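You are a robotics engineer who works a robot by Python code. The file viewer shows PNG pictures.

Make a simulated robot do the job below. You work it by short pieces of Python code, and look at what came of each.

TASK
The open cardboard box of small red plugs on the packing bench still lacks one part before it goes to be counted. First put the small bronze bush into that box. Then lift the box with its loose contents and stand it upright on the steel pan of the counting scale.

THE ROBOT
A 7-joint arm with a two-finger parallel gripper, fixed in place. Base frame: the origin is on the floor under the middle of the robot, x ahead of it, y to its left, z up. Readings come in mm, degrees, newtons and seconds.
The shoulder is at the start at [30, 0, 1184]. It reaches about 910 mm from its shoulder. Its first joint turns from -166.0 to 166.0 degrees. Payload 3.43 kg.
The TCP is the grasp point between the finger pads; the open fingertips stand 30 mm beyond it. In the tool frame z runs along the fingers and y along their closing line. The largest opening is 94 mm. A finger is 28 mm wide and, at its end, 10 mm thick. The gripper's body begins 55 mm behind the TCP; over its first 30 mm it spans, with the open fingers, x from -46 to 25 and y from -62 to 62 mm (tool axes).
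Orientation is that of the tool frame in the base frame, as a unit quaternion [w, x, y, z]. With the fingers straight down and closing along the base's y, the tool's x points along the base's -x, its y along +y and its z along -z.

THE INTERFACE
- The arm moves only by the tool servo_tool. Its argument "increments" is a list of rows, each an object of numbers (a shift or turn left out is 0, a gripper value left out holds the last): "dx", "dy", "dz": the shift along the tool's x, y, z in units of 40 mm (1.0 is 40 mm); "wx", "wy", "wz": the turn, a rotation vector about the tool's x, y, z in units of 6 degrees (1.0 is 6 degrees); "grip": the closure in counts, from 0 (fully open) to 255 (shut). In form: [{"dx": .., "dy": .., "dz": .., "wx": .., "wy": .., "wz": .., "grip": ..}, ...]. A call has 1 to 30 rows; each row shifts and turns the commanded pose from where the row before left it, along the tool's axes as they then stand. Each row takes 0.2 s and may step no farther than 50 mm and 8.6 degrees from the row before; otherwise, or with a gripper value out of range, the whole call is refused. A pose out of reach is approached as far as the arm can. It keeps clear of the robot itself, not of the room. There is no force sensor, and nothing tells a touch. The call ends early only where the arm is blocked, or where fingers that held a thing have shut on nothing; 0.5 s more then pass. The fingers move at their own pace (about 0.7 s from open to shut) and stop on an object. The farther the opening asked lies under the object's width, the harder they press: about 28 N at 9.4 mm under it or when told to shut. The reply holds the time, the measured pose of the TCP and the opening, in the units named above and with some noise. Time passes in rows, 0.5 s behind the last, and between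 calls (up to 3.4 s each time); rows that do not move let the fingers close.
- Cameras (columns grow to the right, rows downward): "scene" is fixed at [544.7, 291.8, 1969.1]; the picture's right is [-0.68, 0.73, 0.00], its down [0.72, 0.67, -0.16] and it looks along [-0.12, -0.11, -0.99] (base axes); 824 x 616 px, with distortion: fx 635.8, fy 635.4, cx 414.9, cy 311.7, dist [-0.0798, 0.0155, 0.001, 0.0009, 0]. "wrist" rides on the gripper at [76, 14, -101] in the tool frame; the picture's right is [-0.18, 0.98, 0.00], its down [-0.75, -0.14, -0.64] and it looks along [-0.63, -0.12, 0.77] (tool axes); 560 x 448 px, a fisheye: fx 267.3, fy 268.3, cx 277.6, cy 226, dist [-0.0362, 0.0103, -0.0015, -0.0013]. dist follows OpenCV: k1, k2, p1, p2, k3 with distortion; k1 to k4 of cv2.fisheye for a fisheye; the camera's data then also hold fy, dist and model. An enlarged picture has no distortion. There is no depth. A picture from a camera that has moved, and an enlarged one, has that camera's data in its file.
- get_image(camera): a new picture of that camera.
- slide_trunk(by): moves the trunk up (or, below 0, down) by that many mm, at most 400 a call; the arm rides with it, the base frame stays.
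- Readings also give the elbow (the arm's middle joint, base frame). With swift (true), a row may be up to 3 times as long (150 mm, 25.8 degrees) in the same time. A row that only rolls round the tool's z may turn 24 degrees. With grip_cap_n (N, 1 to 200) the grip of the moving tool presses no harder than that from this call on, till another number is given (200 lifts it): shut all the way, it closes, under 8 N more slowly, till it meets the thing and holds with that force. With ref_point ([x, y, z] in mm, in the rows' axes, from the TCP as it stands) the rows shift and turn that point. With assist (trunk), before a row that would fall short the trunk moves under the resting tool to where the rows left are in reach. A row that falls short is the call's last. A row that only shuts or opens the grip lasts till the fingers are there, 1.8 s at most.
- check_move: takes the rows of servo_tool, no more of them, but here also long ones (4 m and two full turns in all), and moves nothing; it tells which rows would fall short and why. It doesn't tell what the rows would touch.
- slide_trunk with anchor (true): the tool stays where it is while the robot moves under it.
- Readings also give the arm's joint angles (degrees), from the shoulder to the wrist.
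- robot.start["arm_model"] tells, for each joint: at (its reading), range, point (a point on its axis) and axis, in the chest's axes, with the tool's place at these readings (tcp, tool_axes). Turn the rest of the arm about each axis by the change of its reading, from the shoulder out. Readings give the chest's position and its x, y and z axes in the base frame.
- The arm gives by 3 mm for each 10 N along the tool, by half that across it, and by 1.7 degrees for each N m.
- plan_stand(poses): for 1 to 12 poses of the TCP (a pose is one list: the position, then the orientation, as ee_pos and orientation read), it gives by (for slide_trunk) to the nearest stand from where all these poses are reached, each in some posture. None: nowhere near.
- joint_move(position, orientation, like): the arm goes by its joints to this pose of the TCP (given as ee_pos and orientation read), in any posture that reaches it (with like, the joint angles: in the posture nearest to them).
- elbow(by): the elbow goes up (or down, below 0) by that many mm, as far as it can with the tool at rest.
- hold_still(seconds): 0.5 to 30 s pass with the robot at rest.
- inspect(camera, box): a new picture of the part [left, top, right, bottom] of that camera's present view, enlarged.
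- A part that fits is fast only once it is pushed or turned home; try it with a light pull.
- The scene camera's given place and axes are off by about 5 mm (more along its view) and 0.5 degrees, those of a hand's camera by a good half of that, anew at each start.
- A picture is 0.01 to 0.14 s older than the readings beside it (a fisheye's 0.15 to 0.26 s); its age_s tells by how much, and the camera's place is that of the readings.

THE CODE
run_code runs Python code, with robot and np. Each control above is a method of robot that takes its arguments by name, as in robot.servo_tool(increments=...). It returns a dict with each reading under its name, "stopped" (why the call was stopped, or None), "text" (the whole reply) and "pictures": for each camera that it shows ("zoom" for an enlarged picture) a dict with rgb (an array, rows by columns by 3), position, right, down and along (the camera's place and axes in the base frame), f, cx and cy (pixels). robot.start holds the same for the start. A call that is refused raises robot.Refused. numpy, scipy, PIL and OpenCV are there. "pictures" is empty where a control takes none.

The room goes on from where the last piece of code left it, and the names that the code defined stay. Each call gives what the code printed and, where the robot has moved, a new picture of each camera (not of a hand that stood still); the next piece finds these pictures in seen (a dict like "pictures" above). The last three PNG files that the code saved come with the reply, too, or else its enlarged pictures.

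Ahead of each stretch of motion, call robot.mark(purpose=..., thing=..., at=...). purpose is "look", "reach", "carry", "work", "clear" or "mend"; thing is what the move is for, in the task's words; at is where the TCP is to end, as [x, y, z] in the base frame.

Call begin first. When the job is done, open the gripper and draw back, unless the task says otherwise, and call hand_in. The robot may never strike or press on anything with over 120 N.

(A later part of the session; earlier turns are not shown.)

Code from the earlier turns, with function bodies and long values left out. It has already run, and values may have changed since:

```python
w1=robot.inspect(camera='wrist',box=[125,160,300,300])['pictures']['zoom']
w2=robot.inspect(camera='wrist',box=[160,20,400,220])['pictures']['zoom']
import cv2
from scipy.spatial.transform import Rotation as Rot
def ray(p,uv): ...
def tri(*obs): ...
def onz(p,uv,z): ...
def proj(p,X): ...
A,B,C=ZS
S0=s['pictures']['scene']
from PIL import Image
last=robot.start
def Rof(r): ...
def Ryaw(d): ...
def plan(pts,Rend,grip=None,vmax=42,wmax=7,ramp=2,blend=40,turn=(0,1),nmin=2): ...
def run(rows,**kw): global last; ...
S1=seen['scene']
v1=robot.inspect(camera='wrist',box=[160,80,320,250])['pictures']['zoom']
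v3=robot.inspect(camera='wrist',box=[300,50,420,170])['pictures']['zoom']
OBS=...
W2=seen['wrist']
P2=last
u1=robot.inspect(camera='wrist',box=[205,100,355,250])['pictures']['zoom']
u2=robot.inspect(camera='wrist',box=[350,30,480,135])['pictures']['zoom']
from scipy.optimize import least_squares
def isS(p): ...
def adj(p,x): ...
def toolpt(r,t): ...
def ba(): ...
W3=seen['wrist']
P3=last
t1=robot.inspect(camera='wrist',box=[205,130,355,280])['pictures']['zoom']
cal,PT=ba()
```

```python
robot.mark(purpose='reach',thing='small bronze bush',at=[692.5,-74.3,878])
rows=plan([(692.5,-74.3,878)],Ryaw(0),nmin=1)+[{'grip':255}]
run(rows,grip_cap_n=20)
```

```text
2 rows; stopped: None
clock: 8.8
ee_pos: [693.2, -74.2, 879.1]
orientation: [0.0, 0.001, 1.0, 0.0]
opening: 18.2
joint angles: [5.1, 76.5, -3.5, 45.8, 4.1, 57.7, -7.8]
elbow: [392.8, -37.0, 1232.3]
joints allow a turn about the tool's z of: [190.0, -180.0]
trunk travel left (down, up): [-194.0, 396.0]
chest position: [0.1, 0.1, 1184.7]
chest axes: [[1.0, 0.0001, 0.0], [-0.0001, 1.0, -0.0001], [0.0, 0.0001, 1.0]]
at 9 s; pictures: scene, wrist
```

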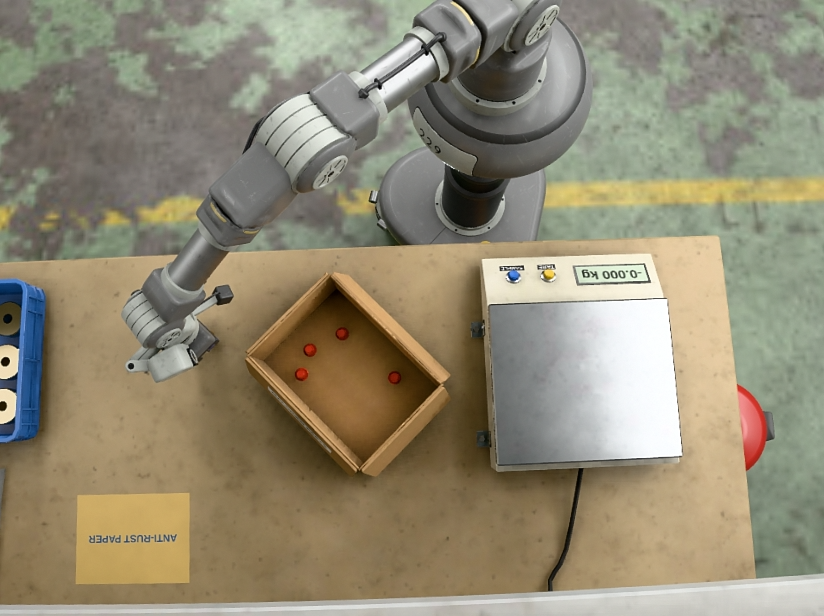

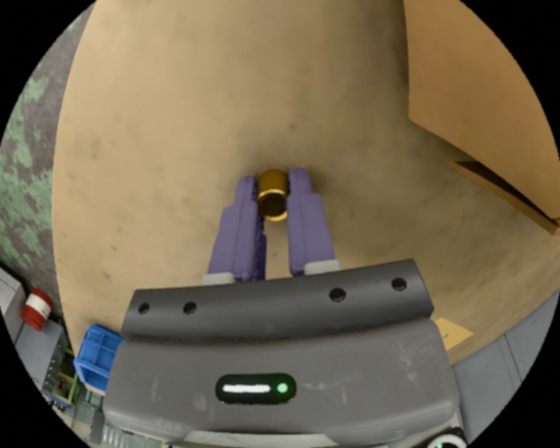

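```python
rows=plan([(690,-72,1015),(565,162,1015),(565,162,905)],Ryaw(-91.7),turn=(0.1,0.85),wmax=8,blend=55)
chk=robot.check_move(increments=rows)['text'];print(chk,len(rows))
if 'every row' in chk:
    robot.mark(purpose='carry',thing='small bronze bush',at=[565,162,883])
    run(rows)
    q1=robot.inspect(camera='wrist',box=[170,100,390,290])['pictures']['zoom']
```

```text
every row is in reach 18
18 rows; stopped: stopped in row 8: the held thing left the tool; the commanded pose is now the measured one
clock: 10.9
ee_pos: [658.0, -10.5, 1015.2]
orientation: [0.001, 0.31, 0.951, -0.002]
opening: 0.0
joint angles: [-4.8, 55.6, -11.0, 65.7, 10.2, 59.6, 29.4]
elbow: [348.9, 20.7, 1359.3]
joints allow a turn about the tool's z of: [160.0, -230.0]
trunk travel left (down, up): [-194.0, 396.0]
chest position: [0.4, 0.0, 1184.7]
chest axes: [[1.0, -0.0001, -0.0003], [0.0001, 1.0, 0.0], [0.0003, 0.0, 1.0]]
stopped in row 8: the held thing left the tool; the commanded pose is now the measured one
at 11 s; pictures: scene, wrist, 030_zoom.png
```

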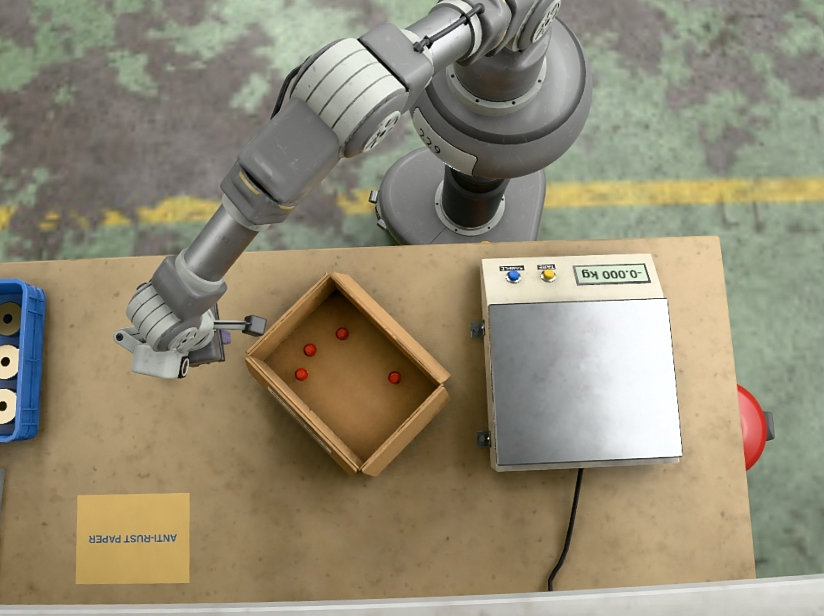

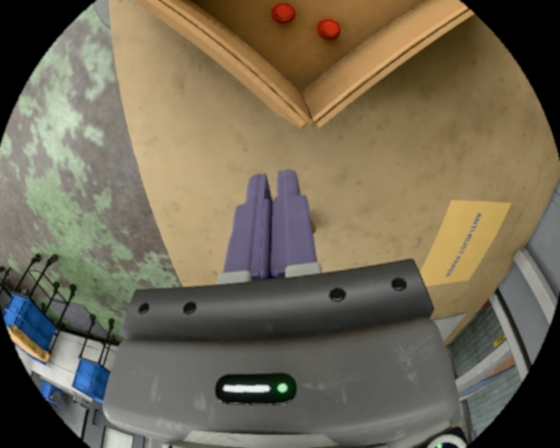

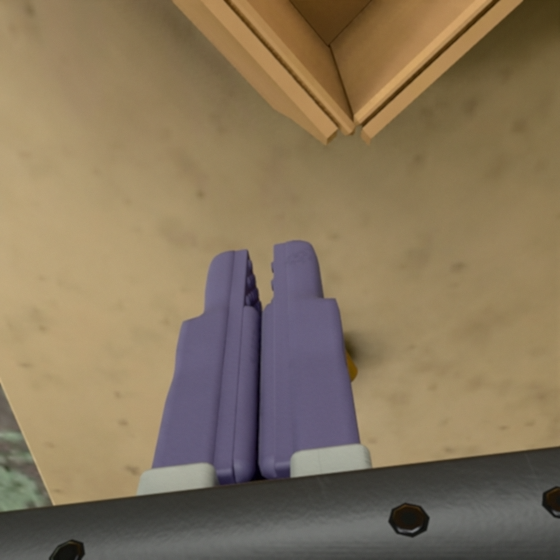

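```python
P4=last;W4=seen['wrist']
print('old place would be at',proj(adj(q1,cal),PT['bush_top']),proj(adj(q1,cal),PT['bush_bot']))
print('seen edge',onz(adj(q1,cal),(357,372),860))
def intool(p,r,uv,ax,val):
    o,d=ray(adj(p,cal),uv);Ri=Rof(r).inv();o=Ri.apply(o-np.array(r['ee_pos']));d=Ri.apply(d)
    return o+d*(val-o[ax])/d[ax]
for nm,uv in dict(tipL=(88,205),padL=(80,298),tipR=(421,148),padR=(428,243)).items(): print(nm,intool(t1,P3,uv,0,14),intool(t1,P3,uv,0,11))
for nm,uv in dict(tipLfar=(131,325),padLfar=(124,412)).items(): print(nm,intool(t1,P3,uv,0,-14),intool(t1,P3,uv,0,-11))
for nm,uv in dict(tipL=(247,250),tipR=(274,245),pad=(260,307)).items(): print(nm,intool(q1,P4,uv,0,14),intool(q1,P4,uv,0,11))
q2=robot.inspect(camera='wrist',box=[230,160,330,260])['pictures']['zoom']
E=robot.inspect(camera='scene',box=[160,295,280,385])['pictures']['zoom']
```

```text
old place would be at [232.5 276.5] [234.6 252.4]
seen edge [789.9 -75.5 860. ]
tipL [ 14.  -25.8  27. ] [ 11.  -27.6  32.7]
padL [ 14.  -23.1   1. ] [ 11.  -24.8   5.6]
tipR [14.  26.7 27. ] [11.  27.3 32.7]
padR [14.  24.1  0.9] [11.  24.5  5.4]
tipLfar [-14.  -27.4  32.3] [-11.  -26.1  28.1]
padLfar [-14.  -25.9   8.7] [-11.  -24.7   5.2]
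tipL [14.  -3.2 24.1] [11.  -4.  29.8]
tipR [14.   3.5 24.3] [11.   3.  30.1]
pad [14.   0.2 -1.8] [11.  -0.4  2.7]
at 11 s; pictures: 032_zoom.png, 033_zoom.png
```

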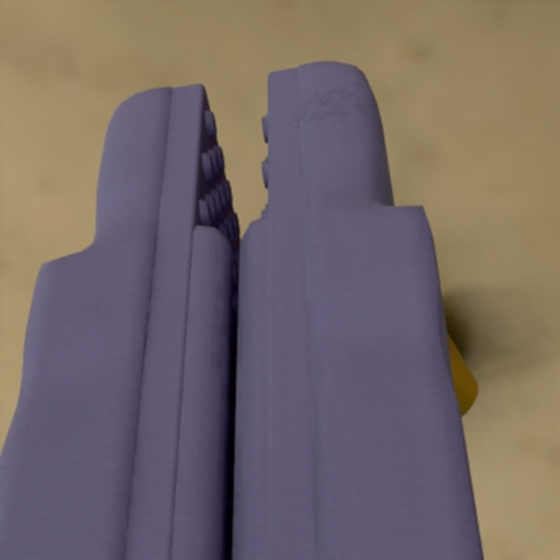

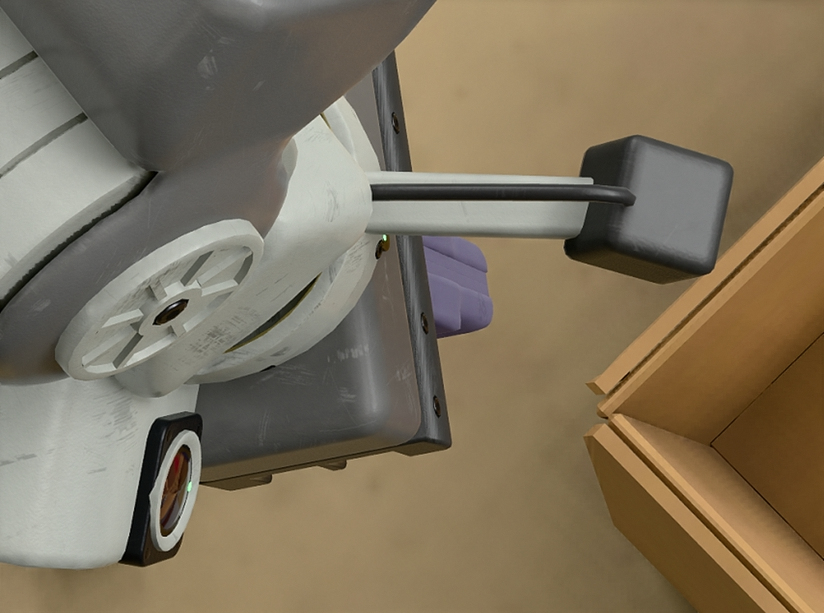

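```python
import os
fs=sorted(os.listdir('.'));print(fs)
f=[x for x in fs if 'wrist' in x and x.endswith('png')]
print(f)
im=Image.open(f[-2]);im.crop((200,140,350,290)).resize((900,900),Image.BICUBIC).save('grip_view.png')
g=robot.get_image(camera='wrist');print(g['text'])
Image.fromarray(g['pictures']['wrist']['rgb']).crop((200,140,350,290)).resize((600,600),Image.BICUBIC).save('now_view.png')
```

```text
['.link', '.mark', '.new', '.shown', 'now.json', 'pics', 'printed.txt']
[]
Traceback (most recent call last):
  File "code17", line 6, in <module>
    im=Image.open(f[-2]);im.crop((200,140,350,290)).resize((900,900),Image.BICUBIC).save('grip_view.png')
                  ~^^^^
IndexError: list index out of range
at 11 s; pictures: none, as the robot has not moved
```

```python
f=[x for x in sorted(os.listdir('pics')) if 'wrist' in x and x.endswith('png')]
print(f)
im=Image.open('pics/'+f[-2]);im.crop((200,140,350,290)).resize((900,900),Image.BICUBIC).save('grip_view.png')
g=robot.get_image(camera='wrist');print(g['text'])
Image.fromarray(g['pictures']['wrist']['rgb']).crop((200,140,350,290)).resize((600,600),Image.BICUBIC).save('now_view.png')
```

```text
['000_wrist.png', '001_wrist.png', '013_wrist.png', '019_wrist.png', '024_wrist.png', '027_wrist.png', '031_wrist.png']
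taken
at 11 s; pictures: grip_view.png, now_view.png
```

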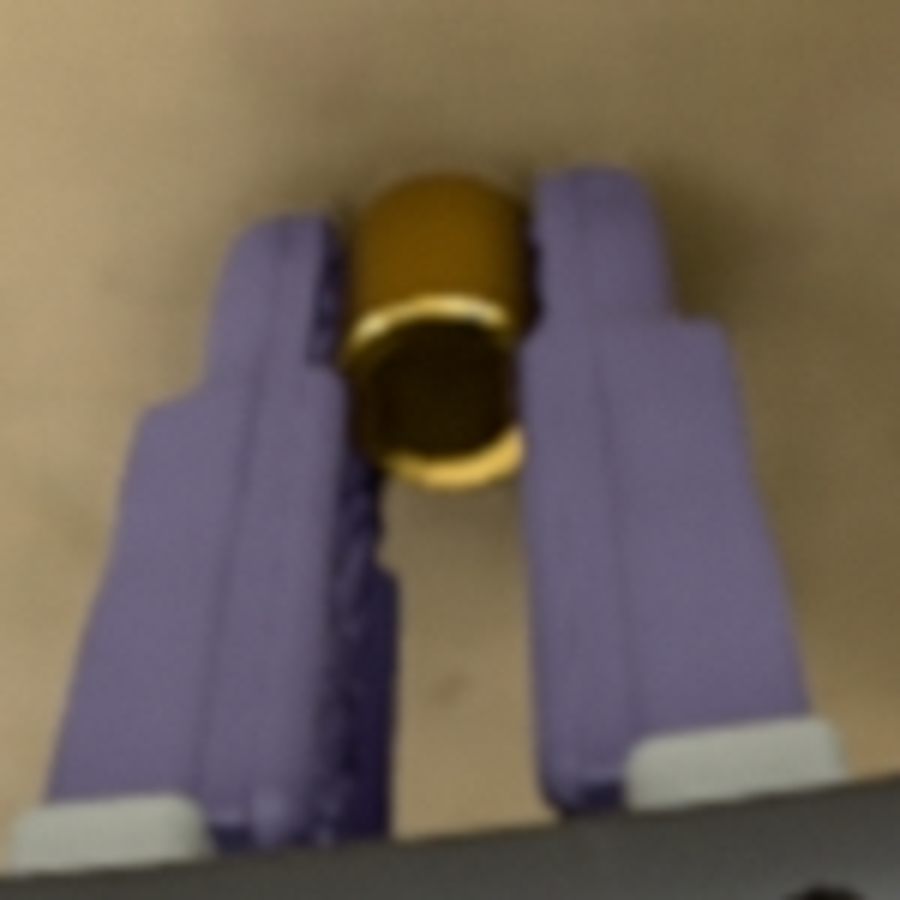

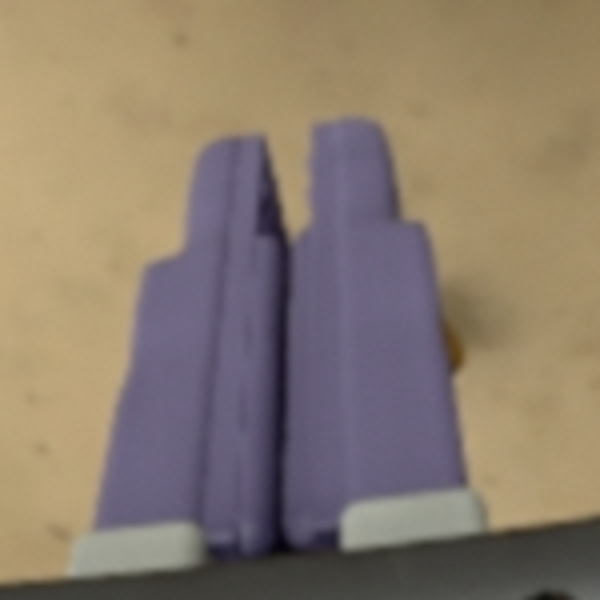

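```python
a=onz(adj(q2,cal),(447,335),853);b=onz(adj(q2,cal),(479,390),853);print(a,b,np.degrees(np.arctan2(*(b-a)[1::-1])))
def Rtilt(yaw,tilt,az):
    ax=np.array([np.sin(np.radians(az)),-np.cos(np.radians(az)),0])
    return Rot.from_rotvec(ax*np.radians(tilt))*Ryaw(yaw)
def quat(R):
    x,y,z,w=R.as_quat();return [float(w),float(x),float(y),float(z)]
for t in (0,10,15,20,25,30):
    R=Rtilt(-10,t,-10);zt=R.apply([0,0,1]);p=np.array([778,-85,850])-zt*18
    print(t,np.round(zt,2).tolist(),p,robot.check_move(increments=plan([p-zt*80,p],R))['text'])
```

```text
[777.2 -72.4 853. ] [795.5 -78.4 853. ] -18.283090197591044
0 [0.0, 0.0, -1.0] [778. -85. 868.] would fall short: row 4, 5, 6 (row 4: the arm is stretched; short by 17.0 mm and 2.0 degrees; no clear posture reaches the last pose from here; with assist the robot looks for a place from which the rows are in reach)
10 [0.17, -0.03, -0.98] [774.9 -84.5 867.7] would fall short: row 5, 6 (row 5: the arm is stretched; short by 11.0 mm and 1.0 degrees; no clear posture reaches the last pose from here; it does with the tool turned by [-5.0, -30.0, 0.0] degrees about the base axes; with assist the robot looks for a place from which the rows are in reach)
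15 [0.25, -0.04, -0.97] [773.4 -84.2 867.4] every row is in reach
20 [0.34, -0.06, -0.94] [771.9 -83.9 866.9] every row is in reach
25 [0.42, -0.07, -0.91] [770.5 -83.7 866.3] every row is in reach
30 [0.49, -0.09, -0.87] [769.1 -83.4 865.6] every row is in reach
at 11 s; pictures: scene, wrist
```

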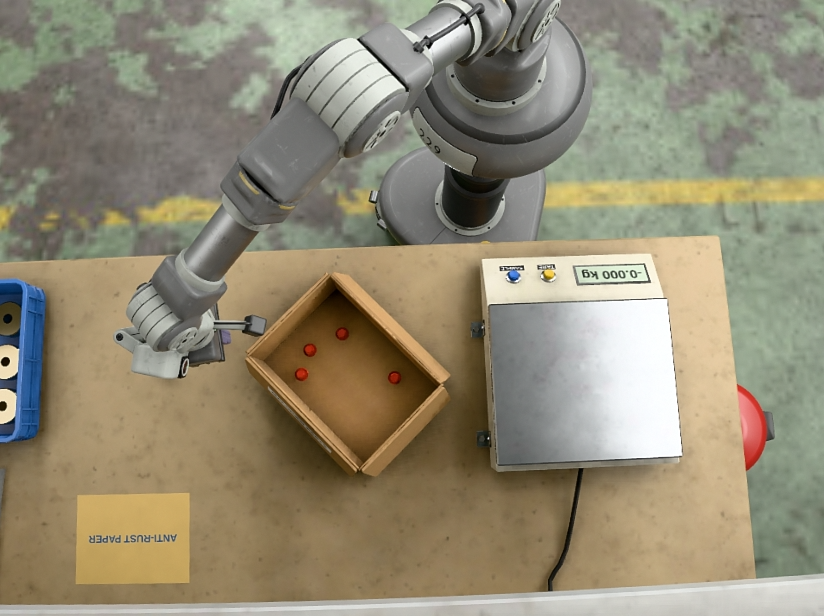

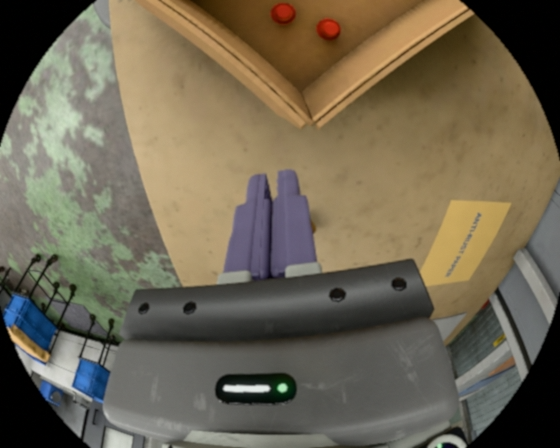

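```python
R=Rtilt(-18,18,-18);zt=R.apply([0,0,1]);p=np.array([780,-85,850])-zt*22
print(robot.check_move(increments=plan([p-zt*80,p],R))['text'])
robot.mark(purpose='mend',thing='small bronze bush',at=p.tolist())
run(plan([p-zt*80],R,grip=110,vmax=30))
P5=last
r1=robot.inspect(camera='wrist',box=[205,90,355,240])['pictures']['zoom']
F=robot.inspect(camera='scene',box=[125,330,225,410])['pictures']['zoom']
```

```text
every row is in reach
7 rows; stopped: None
clock: 12.7
ee_pos: [750.6, -77.0, 949.3]
orientation: [0.152, 0.155, 0.976, -0.026]
opening: 53.4
joint angles: [1.3, 69.1, -8.7, 51.3, 5.2, 42.7, 11.5]
elbow: [382.3, -12.4, 1279.9]
joints allow a turn about the tool's z of: [180.0, -210.0]
trunk travel left (down, up): [-194.0, 396.0]
chest position: [0.4, 0.0, 1184.7]
chest axes: [[1.0, 0.0, -0.0003], [0.0, 1.0, 0.0], [0.0003, 0.0, 1.0]]
at 13 s; pictures: scene, wrist, 044_zoom.png, 045_zoom.png
```

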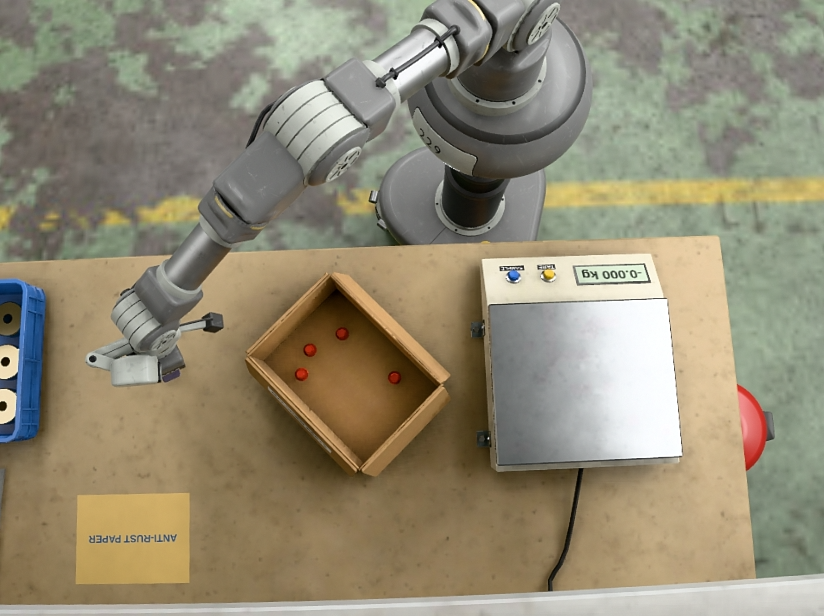

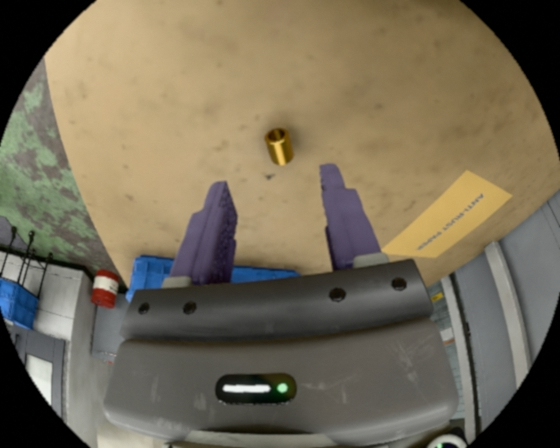

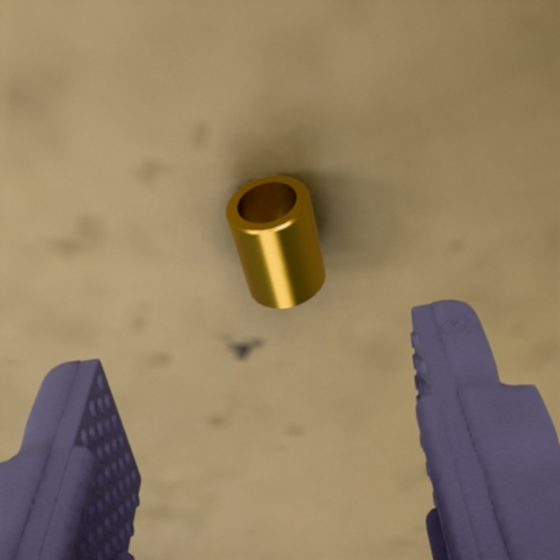

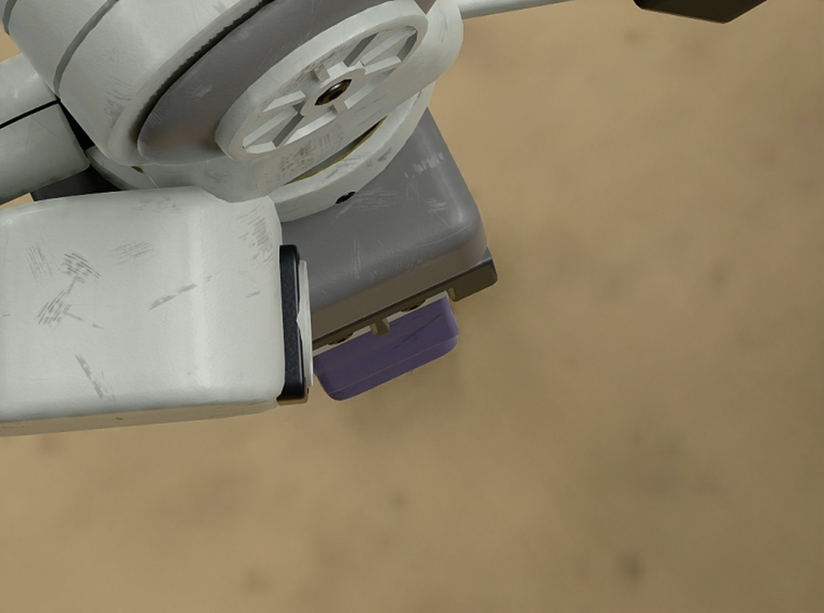

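```python
W5=seen['wrist']
def projN(p,X):
    M=np.c_[p['right'],p['down'],p['along']];c=(X-np.array(p['position']))@M
    x=c[:,0]/c[:,2];y=c[:,1]/c[:,2]
    if p.get('dist') is not None:
        k=p['dist']
        if p['model']=='fisheye':
            r=np.hypot(c[:,0],c[:,1]);th=np.arctan2(r,c[:,2]);td=th*(1+k[0]*th**2+k[1]*th**4+k[2]*th**6+k[3]*th**8)
            x=c[:,0]/r*td;y=c[:,1]/r*td
        else:
            r2=x*x+y*y;f=1+k[0]*r2+k[1]*r2*r2
            x,y=x*f+2*k[2]*x*y+k[3]*(r2+2*x*x),y*f+k[2]*(r2+2*y*y)+2*k[3]*x*y
    return np.c_[p['cx']+p['f']*x,p['cy']+p.get('fy',p['f'])*y]
gx,gy=np.meshgrid(np.arange(540,960,1.),np.arange(-280,140,1.),indexing='ij')
G=np.c_[gx.ravel(),gy.ravel(),np.full(gx.size,840.)]
def ortho(p,cam):
    uv=projN(cam,G).astype(np.float32).reshape(gx.shape+(2,))
    return cv2.remap(np.asarray(p['rgb']),uv[...,0],uv[...,1],cv2.INTER_CUBIC)
def hp(o):
    g=np.log(o.astype(np.float32).mean(2)+5);return cv2.GaussianBlur(g,(0,0),1.5)-cv2.GaussianBlur(g,(0,0),7)
tiles=[ortho(p,adj(p,cal)) for p in (S0,W2,W3,W4,W5)]
tiles.append(ortho(S1,adj(S1,cal)))
H=[np.clip(128+hp(t)*1500,0,255).astype(np.uint8) for t in tiles]
Image.fromarray(np.vstack([np.hstack(H[:3]),np.hstack(H[3:])])).save('ortho.png')
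ref=(hp(tiles[0])+hp(tiles[5]))/2
def fitcam(W):
    cam=adj(W,cal)
    for it in range(3):
        h=hp(ortho(W,cam));X=[];U=[]
        for i in range(30,390,14):
            for j in range(30,390,14):
                t=ref[i-18:i+19,j-18:j+19];w=h[i-26:i+27,j-26:j+27]
                if t.std()>0.035 or w.std()>0.04 or w.std()<1e-3: continue
                m=cv2.matchTemplate(w,t,cv2.TM_CCOEFF_NORMED);a,b=np.unravel_index(m.argmax(),m.shape)
                if m.max()<0.7 or min(a,b)==0 or max(a,b)==16: continue
                da=.5*(m[a-1,b]-m[a+1,b])/(m[a-1,b]-2*m[a,b]+m[a+1,b]);db=.5*(m[a,b-1]-m[a,b+1])/(m[a,b-1]-2*m[a,b]+m[a,b+1])
                X.append([gx[i,j],gy[i,j],840]);U.append([gx[i,j]+a-8+da,gy[i,j]+b-8+db,840])
        X=np.array(X);U=projN(cam,np.array(U))
        o=least_squares(lambda d:(projN(adj(cam,np.r_[np.zeros(6),d]),X)-U).ravel(),np.zeros(6),loss='soft_l1',f_scale=.5)
        cam=adj(cam,np.r_[np.zeros(6),o.x])
    M=np.c_[W['right'],W['down'],W['along']];M2=np.c_[cam['right'],cam['down'],cam['along']]
    print(len(X),round(o.fun.std(),2),'pos',cam['position'],'minus given',cam['position']-W['position'],'rot',np.degrees(Rot.from_matrix(M.T@M2).as_rotvec()))
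    return cam
CAMS=[fitcam(W) for W in (W2,W3,W4,W5)]
```

```text
177 0.6 pos [ 616.4  -66.  1076.7] minus given [-4.8  1.5 -1.2] rot [ 0.2  0.3 -0.1]
87 0.59 pos [612.1 -62.3 979.2] minus given [-2.1 -1.  -2.1] rot [ 0.3  0.3 -0.2]
246 0.45 pos [ 605.1   50.6 1114.7] minus given [ 0.5  4.7 -2. ] rot [ 0.2  0.3 -0.3]
210 0.33 pos [ 652.5  -27.3 1016.7] minus given [-2.3  4.  -4.7] rot [ 0.4  0.1 -0.1]
at 13 s; pictures: ortho.png
```

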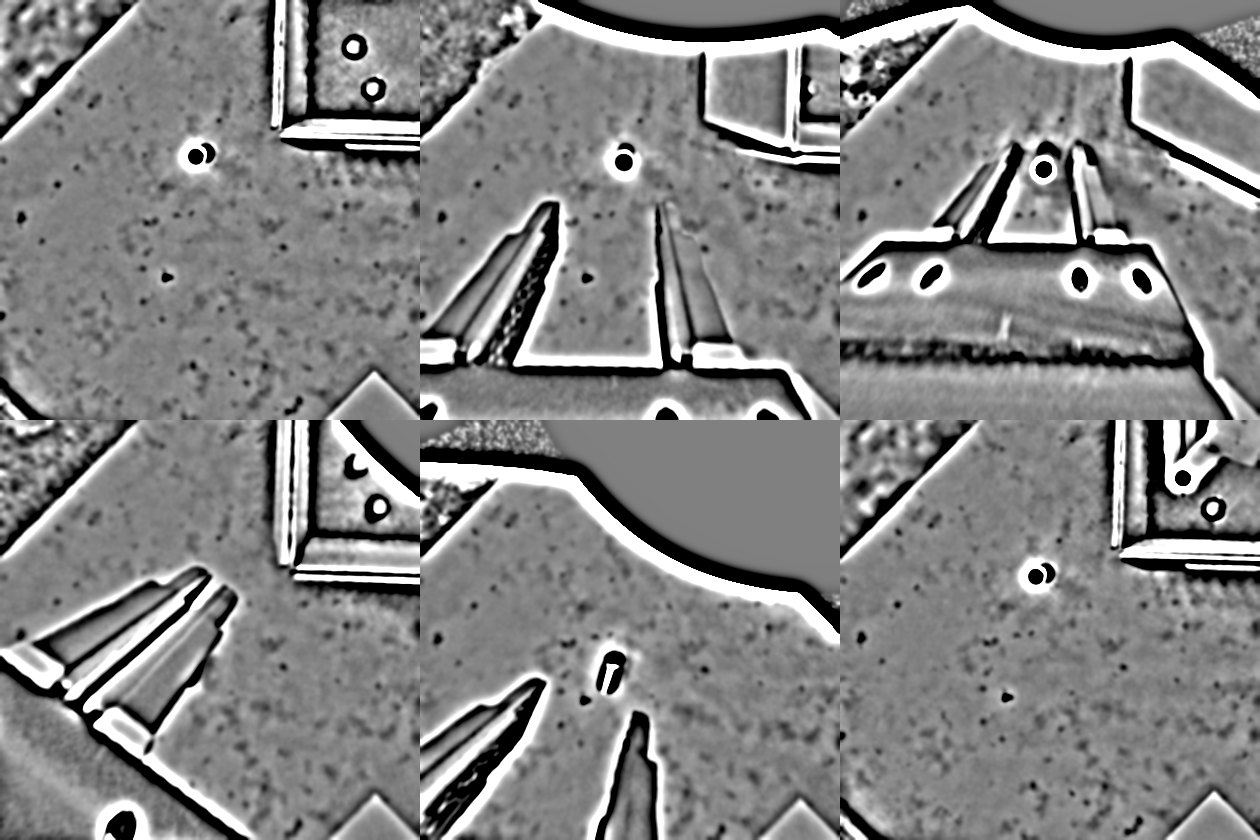

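```python
def cdir(p,uv):
    o,d=ray(p,uv);return np.c_[p['right'],p['down'],p['along']].T@d
M5=np.c_[W5['right'],W5['down'],W5['along']];T_c=M5.T@Rof(P5).as_matrix()  # tool axes in camera frame
ty=T_c[:,1]
def corner(obs,sgn):
    A_=np.zeros((3,3));b_=np.zeros(3)
    for p,uv,op in obs:
        d=cdir(p,uv);M=np.eye(3)-np.outer(d,d);A_+=M;b_-=M@(sgn*ty*op/2)
    return np.linalg.solve(A_,b_)
cL=corner([(w1,(258,154),93.8),(u1,(94,321),54.1),(r1,(99,359),53.6),(q2,(203,85),0)],-1)
cR=corner([(w2,(404,415),93.8),(u1,(417,268),54.1),(r1,(412,307),53.6),(q2,(268,72),0)],1)
cLf=corner([(w1,(303,252),93.8),(u1,(136,440),54.1),(r1,(141,481),53.6)],-1)
for c in (cL,cR,cLf): print('tool',T_c.T@c+[76,14,-101])
cam=CAMS[3];Mc=np.c_[cam['right'],cam['down'],cam['along']]
near=(cL+cR)/2
tipnear=cam['position']+Mc@near;print('near tip edge now (table=840)',tipnear,'nominal',toolpt(P5,[12,0,30]))
c3_=CAMS[1];print('at first grip',c3_['position']+np.c_[c3_['right'],c3_['down'],c3_['along']]@near,'nominal',toolpt(P3,[12,0,30]))
def like(z,cam):
    q={k:z[k] for k in ('f','cx','cy')};q.update({k:cam[k] for k in ('position','right','down','along')});return q
print('bush upright',tri((like(u1,CAMS[0]),(283,153)),(like(t1,CAMS[1]),(275,291)),(adj(B,cal),(372,302))))
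rr=like(r1,cam)
e1=onz(rr,(267,202),850);e1t=onz(rr,(271,229),860);e2t=onz(rr,(290,307),860)
print(e1,e1t,e2t,np.degrees(np.arctan2(*(e2t-e1t)[1::-1])),'dia',84/r1['f']*((e1-cam['position'])@cam['along']))
for a,b in (((228,222),(251,294)),((310,196),(326,274))):
    a=onz(rr,a,850);b=onz(rr,b,850);print(a,b,np.degrees(np.arctan2(*(b-a)[1::-1])))
```

```text
tool [ 0.8 -6.3 41. ]
tool [ 0.8 -0.3 40.7]
tool [-21.4  -2.9  32.2]
near tip edge now (table=840) [755.6 -79.3 903.8] nominal [748.4 -76.4 917.1]
at first grip [687.4 -78.7 837.3] nominal [679.5 -75.2 851.8]
bush upright (array([693. , -75.5, 864.2]), [0.2, 0.3, 0.5])
[769.8 -80.8 850. ] [769.5 -80.2 860. ] [792.5 -87.1 860. ] -16.846159593354937 dia 19.17235721625619
[770.1 -91.2 850. ] [792.3 -97.5 850. ] -15.670652957559176
[773.3 -71.5 850. ] [796.1 -78.1 850. ] -16.112453893897285
at 13 s; pictures: none, as the robot has not moved
```

```python
cL=corner([(w1,(258,154),93.8),(v1,(176,378),93.8),(u1,(94,321),54.1),(r1,(99,359),53.6)],-1)
cR=corner([(w2,(404,415),93.8),(v3,(192,525),93.8),(u1,(417,268),54.1),(r1,(412,307),53.6)],1)
cLf=corner([(w1,(303,252),93.8),(v1,(220,476),93.8),(u1,(136,440),54.1),(r1,(141,481),53.6)],-1)
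for c in (cL,cR,cLf): print('tool',T_c.T@c+[76,14,-101])
near=corner([(w1,(258,154),-93.8),(v1,(176,378),-93.8),(u1,(94,321),-54.1),(r1,(99,359),-53.6),(w2,(404,415),93.8),(v3,(192,525),93.8),(u1,(417,268),54.1),(r1,(412,307),53.6)],1)
print('both',T_c.T@near+[76,14,-101])
for cm,P in zip(CAMS,(P2,P3,P4,P5)):
    print(cm['position']+np.c_[cm['right'],cm['down'],cm['along']]@near-toolpt(P,[12,0,30]))
```

```text
tool [ 6.3 -2.2 30.7]
tool [ 5.2 -1.7 32.3]
tool [-20.9  -2.6  31.5]
both [ 6.3 -2.1 30.4]
[-0.5 -0.1 -1.8]
[ 2.4 -2.3 -4. ]
[ 3.4  0.2 -1.9]
[-0.3  0.9 -4.9]
at 13 s; pictures: none, as the robot has not moved
```

```python
R=Rtilt(-16,15,-16);ax=np.array([np.cos(np.radians(-16)),np.sin(np.radians(-16)),0])
ne=np.array([782,-84.4,0])-11.5*ax;ne[2]=843
p=ne-np.array([-0.3,0.9,-4.9])-R.apply([12,0,30]);print(p)
rows=plan([p],R,vmax=20)
chk=robot.check_move(increments=rows)['text'];print(chk)
if 'every row' in chk:
    robot.mark(purpose='mend',thing='small bronze bush',at=p.tolist())
    run(rows);P6=last
    W6=robot.get_image(camera='wrist')['pictures']['wrist']
    cm6=fitcam(W6);print('near edge',cm6['position']+np.c_[cm6['right'],cm6['down'],cm6['along']]@near,'wanted',ne)
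    r2=robot.inspect(camera='wrist',box=[205,130,355,280])['pictures']['zoom']
```

```text
[774.9 -83.2 880. ]
every row is in reach
6 rows; stopped: None
clock: 14.4
ee_pos: [772.7, -81.8, 881.6]
orientation: [0.13, 0.138, 0.982, -0.018]
opening: 53.4
joint angles: [4.4, 90.3, -7.6, 17.1, 5.1, 57.8, 10.4]
elbow: [390.9, -32.1, 1146.7]
joints allow a turn about the tool's z of: [160.0, -180.0]
trunk travel left (down, up): [-194.0, 396.0]
chest position: [-1.4, -0.7, 1184.3]
chest axes: [[1.0, 0.0, 0.0004], [0.0, 1.0, -0.0001], [-0.0004, 0.0001, 1.0]]
140 0.51 pos [679.4 -38.5 954.1] minus given [-1.9  2.1 -5. ] rot [ 0.2  0.2 -0.1]
near edge [772.5 -81.4 845.1] wanted [770.9 -81.2 843. ]
at 14 s; pictures: scene, wrist, 050_zoom.png
```

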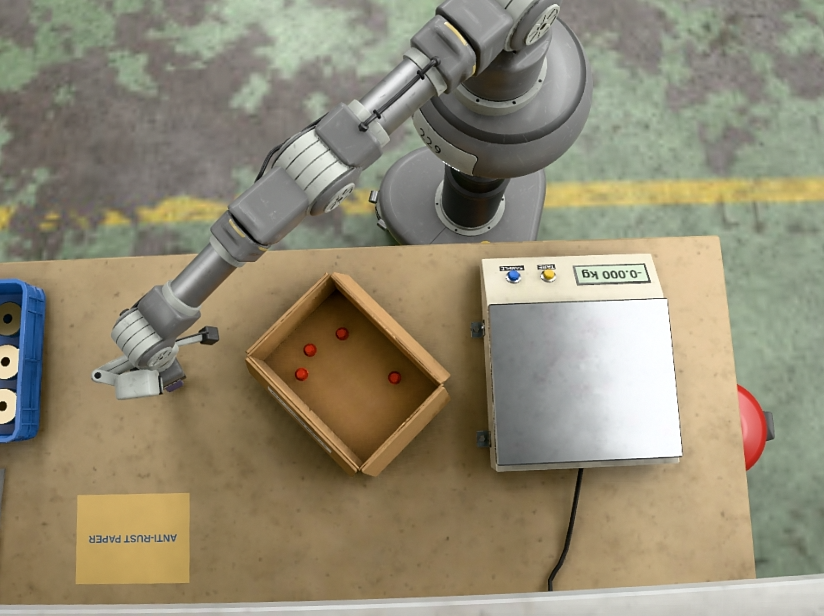

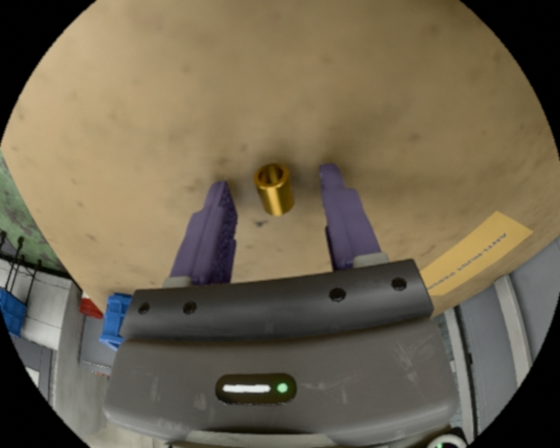

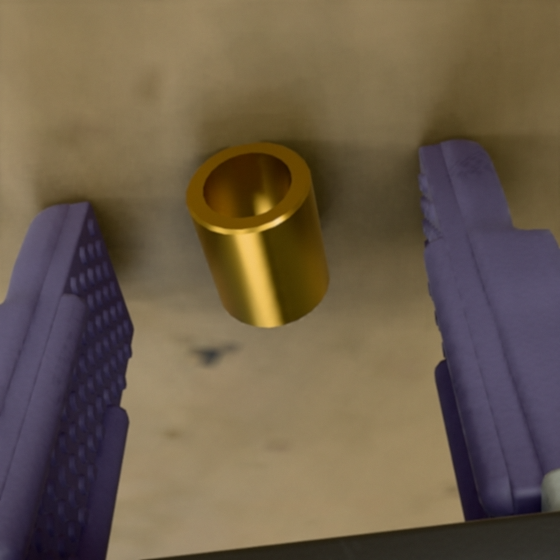

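```python
p=np.array(last['ee_pos'])-3*ax+[0,0,-3]
robot.mark(purpose='mend',thing='small bronze bush',at=p.tolist())
run(plan([p],Rof(last),nmin=1)+[{'grip':255}],grip_cap_n=200);P7=last
W7=robot.get_image(camera='wrist')['pictures']['wrist']
cm7=fitcam(W7);print('near edge',cm7['position']+np.c_[cm7['right'],cm7['down'],cm7['along']]@near)
r3=robot.inspect(camera='wrist',box=[205,130,355,280])['pictures']['zoom']
```

```text
2 rows; stopped: None
clock: 15.3
ee_pos: [772.2, -78.8, 883.3]
orientation: [0.135, 0.139, 0.981, -0.015]
opening: 17.6
joint angles: [4.1, 88.0, -7.3, 22.1, 5.3, 54.8, 10.2]
elbow: [396.4, -32.0, 1160.0]
joints allow a turn about the tool's z of: [170.0, -190.0]
trunk travel left (down, up): [-194.0, 396.0]
chest position: [-1.7, -0.3, 1184.2]
chest axes: [[1.0, 0.0003, 0.0007], [-0.0003, 1.0, -0.0004], [-0.0007, 0.0004, 1.0]]
186 0.51 pos [677.6 -36.  953. ] minus given [-1.7  2.5 -6.5] rot [-0.2  0.2 -0.3]
near edge [771.9 -79.  845. ]
at 15 s; pictures: scene, wrist, 054_zoom.png
```

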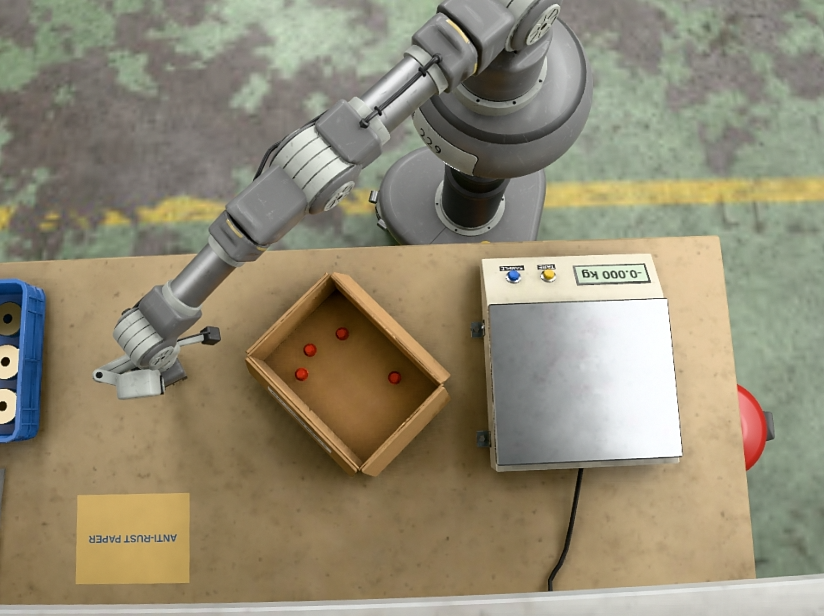

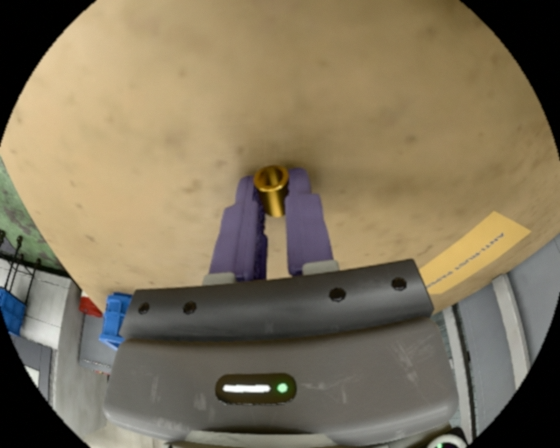

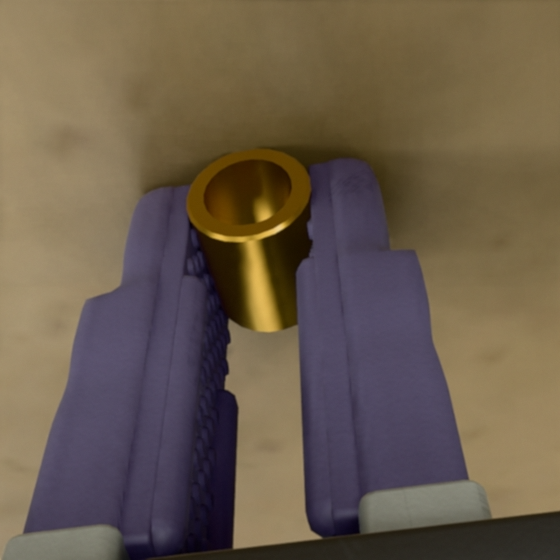

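```python
robot.mark(purpose='carry',thing='small bronze bush',at=[565,162,887])
run(plan([(762,-76,925),(730,-55,990)],Rtilt(-25,9,-16),vmax=28));P8=last
r4=robot.inspect(camera='wrist',box=[205,130,355,280])['pictures']['zoom']
```

```text
7 rows; stopped: None
clock: 17.4
ee_pos: [730.1, -58.0, 982.6]
orientation: [0.076, 0.215, 0.974, -0.007]
opening: 17.6
joint angles: [0.9, 67.4, -8.3, 47.2, 6.6, 57.3, 18.1]
elbow: [380.9, -7.4, 1290.6]
joints allow a turn about the tool's z of: [170.0, -210.0]
trunk travel left (down, up): [-194.0, 396.0]
chest position: [0.7, -0.8, 1184.5]
chest axes: [[1.0, 0.0, -0.0004], [0.0, 1.0, 0.0], [0.0004, 0.0, 1.0]]
at 17 s; pictures: scene, wrist, 057_zoom.png
```

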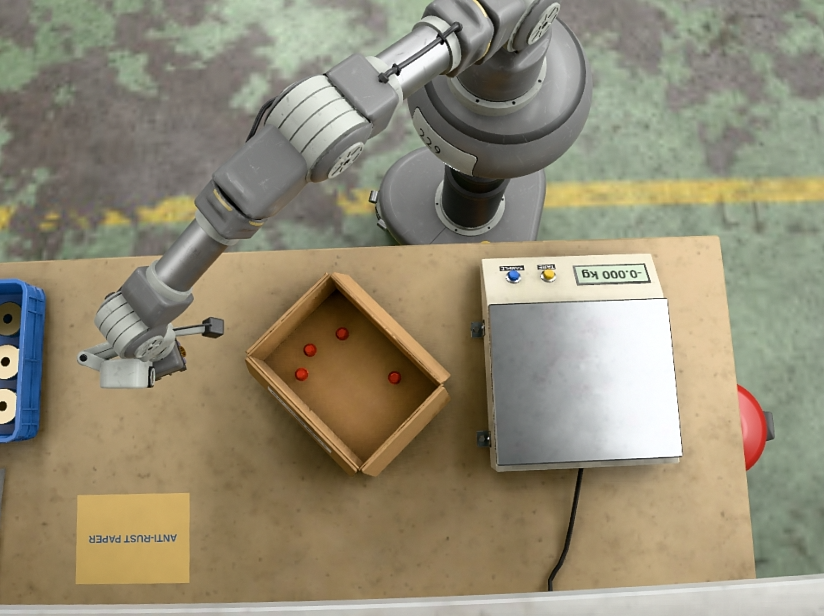

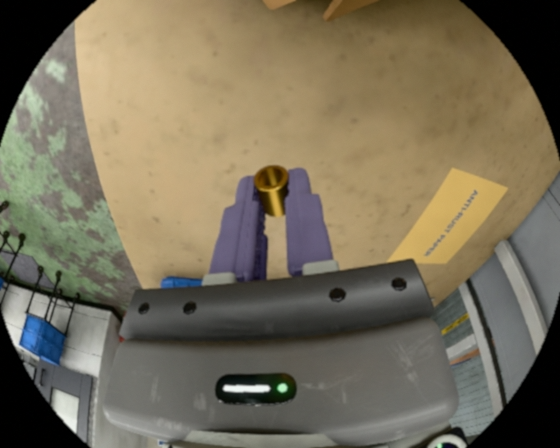

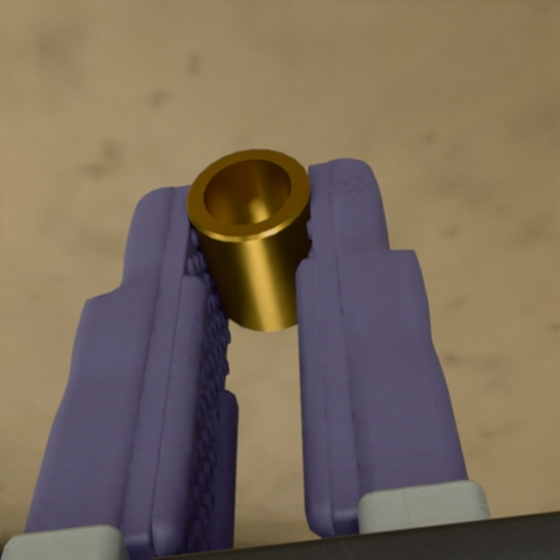

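```python
rows=plan([(680,0,1025),(565,162,1025),(565,162,892)],Ryaw(-91.7),turn=(0,0.8),wmax=7,blend=50,vmax=34)
chk=robot.check_move(increments=rows)['text'];print(chk,len(rows))
if 'every row' in chk:
    robot.mark(purpose='carry',thing='small bronze bush',at=[565,162,890])
    run(rows);P9=last
    r5=robot.inspect(camera='wrist',box=[190,110,370,280])['pictures']['zoom']
```

```text
every row is in reach 15
15 rows; stopped: None
clock: 20.9
ee_pos: [565.1, 161.8, 893.8]
orientation: [-0.002, 0.717, 0.697, -0.002]
opening: 17.6
joint angles: [-28.8, 59.6, -18.3, 85.2, 25.2, 39.6, 91.0]
elbow: [325.8, 148.6, 1340.6]
joints allow a turn about the tool's z of: [100.0, -320.0]
trunk travel left (down, up): [-194.0, 396.0]
chest position: [0.5, -0.7, 1184.5]
chest axes: [[1.0, 0.0, -0.0003], [0.0, 1.0, 0.0], [0.0003, 0.0, 1.0]]
at 21 s; pictures: scene, wrist, 061_zoom.png
```

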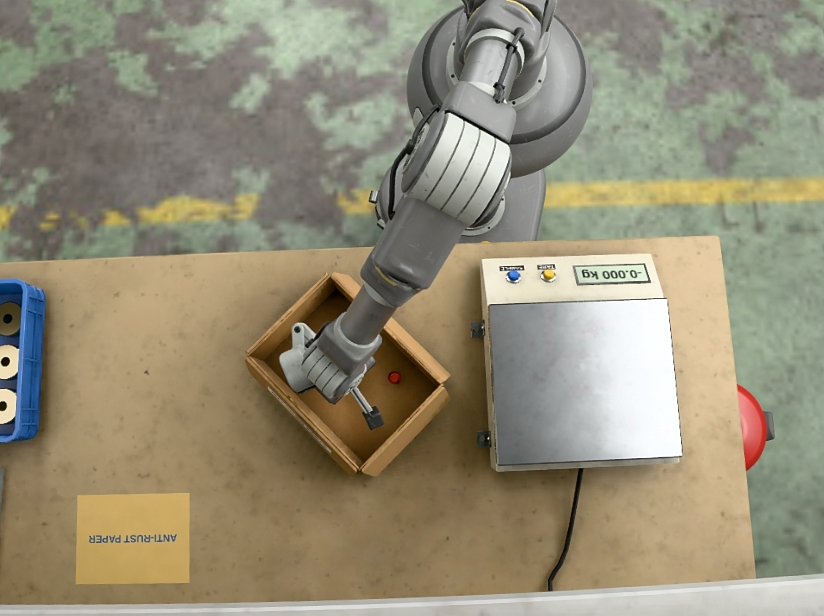

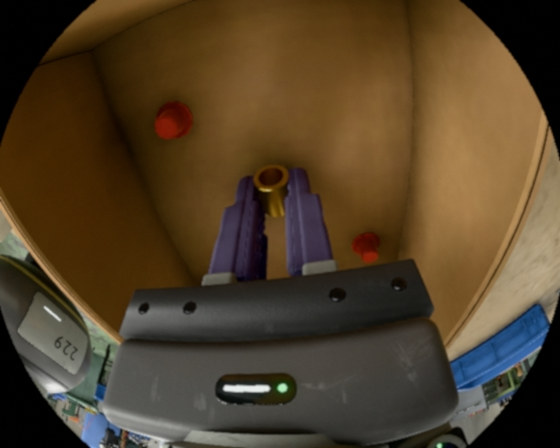

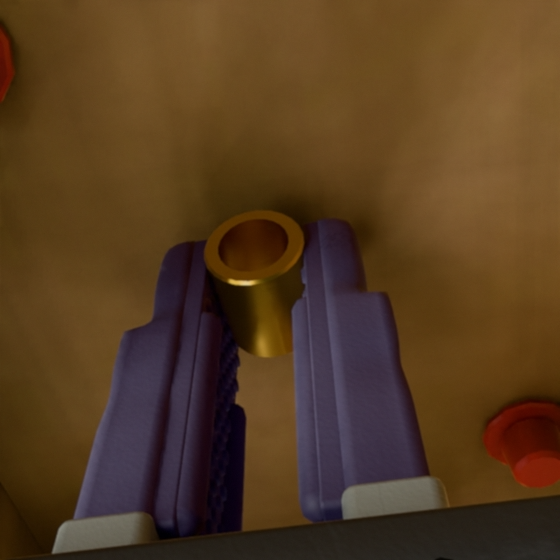

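```python
W9=seen['wrist']
cal2=cal.copy();cal2[9:]=[0.25,0.25,-0.15]
def camfrom(W,pairs):
    cam=adj(W,cal2)
    X=np.array([p for p,_ in pairs]);U=np.array([u for _,u in pairs])
    o=least_squares(lambda d:np.r_[(projN(adj(cam,np.r_[np.zeros(6),d]),X)-U).ravel()/1.5,d[3:]/.3],np.zeros(6))
    cam=adj(cam,np.r_[np.zeros(6),o.x]);print('res',o.fun,'cam',cam['position'],'minus given',cam['position']-W['position']);return cam
fl_nl=PT['rim_nl']*[1,1,0]+[1,-1,843.7]
cm9=camfrom(W9,[(PT['plug4'],(166,126)),(PT['plug3'],(370,257)),(fl_nl,(91,50))])
print('near edge',cm9['position']+np.c_[cm9['right'],cm9['down'],cm9['along']]@near,'nominal',toolpt(P9,[12,0,30]))
print('touch: nominal',toolpt(P7,[12,0,30]))
```

```text
res [-0.8  1.3 -0.  -0.4  0.8 -1.3  0.  -0.2  0.5] cam [589.1 246.6 994.5] minus given [7.1 8.3 0. ]
near edge [570.7 177.9 862.9] nominal [565.3 173.8 863.8]
touch: nominal [768.9 -77.6 851.2]
at 21 s; pictures: none, as the robot has not moved
```

```python
p=np.array(last['ee_pos'])+[0,0,-5]
robot.mark(purpose='carry',thing='small bronze bush',at=p.tolist())
run(plan([p],Rof(last),nmin=1)+[{'grip':110}])
robot.mark(purpose='reach',thing='cardboard box',at=[463,160,926])
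rows=plan([(562,162,1008),(463,160,1008)],Ryaw(-91.7),blend=45,vmax=38)
chk=robot.check_move(increments=rows)['text'];print(chk)
if 'every row' in chk and last['opening']>40:
    run(rows);P10=last
    r6=robot.inspect(camera='wrist',box=[170,70,390,290])['pictures']['zoom']
    Gz=robot.inspect(camera='scene',box=[230,255,470,495])['pictures']['zoom']
```

```text
2 rows; stopped: None
clock: 22.0
ee_pos: [563.0, 162.9, 889.5]
orientation: [-0.001, 0.718, 0.697, 0.001]
opening: 53.3
joint angles: [-28.5, 60.0, -17.9, 85.4, 25.6, 38.5, 90.6]
elbow: [327.3, 148.2, 1335.7]
joints allow a turn about the tool's z of: [100.0, -320.0]
trunk travel left (down, up): [-194.0, 396.0]
chest position: [0.6, -0.7, 1184.5]
chest axes: [[1.0, 0.0, -0.0003], [0.0, 1.0, -0.0001], [0.0003, 0.0001, 1.0]]
every row is in reach
8 rows; stopped: None
clock: 24.2
ee_pos: [464.0, 159.0, 1007.7]
orientation: [0.0, 0.718, 0.696, -0.001]
opening: 53.3
joint angles: [-37.8, 36.5, -22.6, 109.9, 21.7, 38.0, 93.6]
elbow: [231.3, 140.0, 1454.1]
joints allow a turn about the tool's z of: [110.0, -340.0]
trunk travel left (down, up): [-194.0, 396.0]
chest position: [0.5, -0.6, 1184.5]
chest axes: [[1.0, 0.0, -0.0003], [0.0, 1.0, -0.0001], [0.0003, 0.0001, 1.0]]
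at 24 s; pictures: scene, wrist, 066_zoom.png, 067_zoom.png
```

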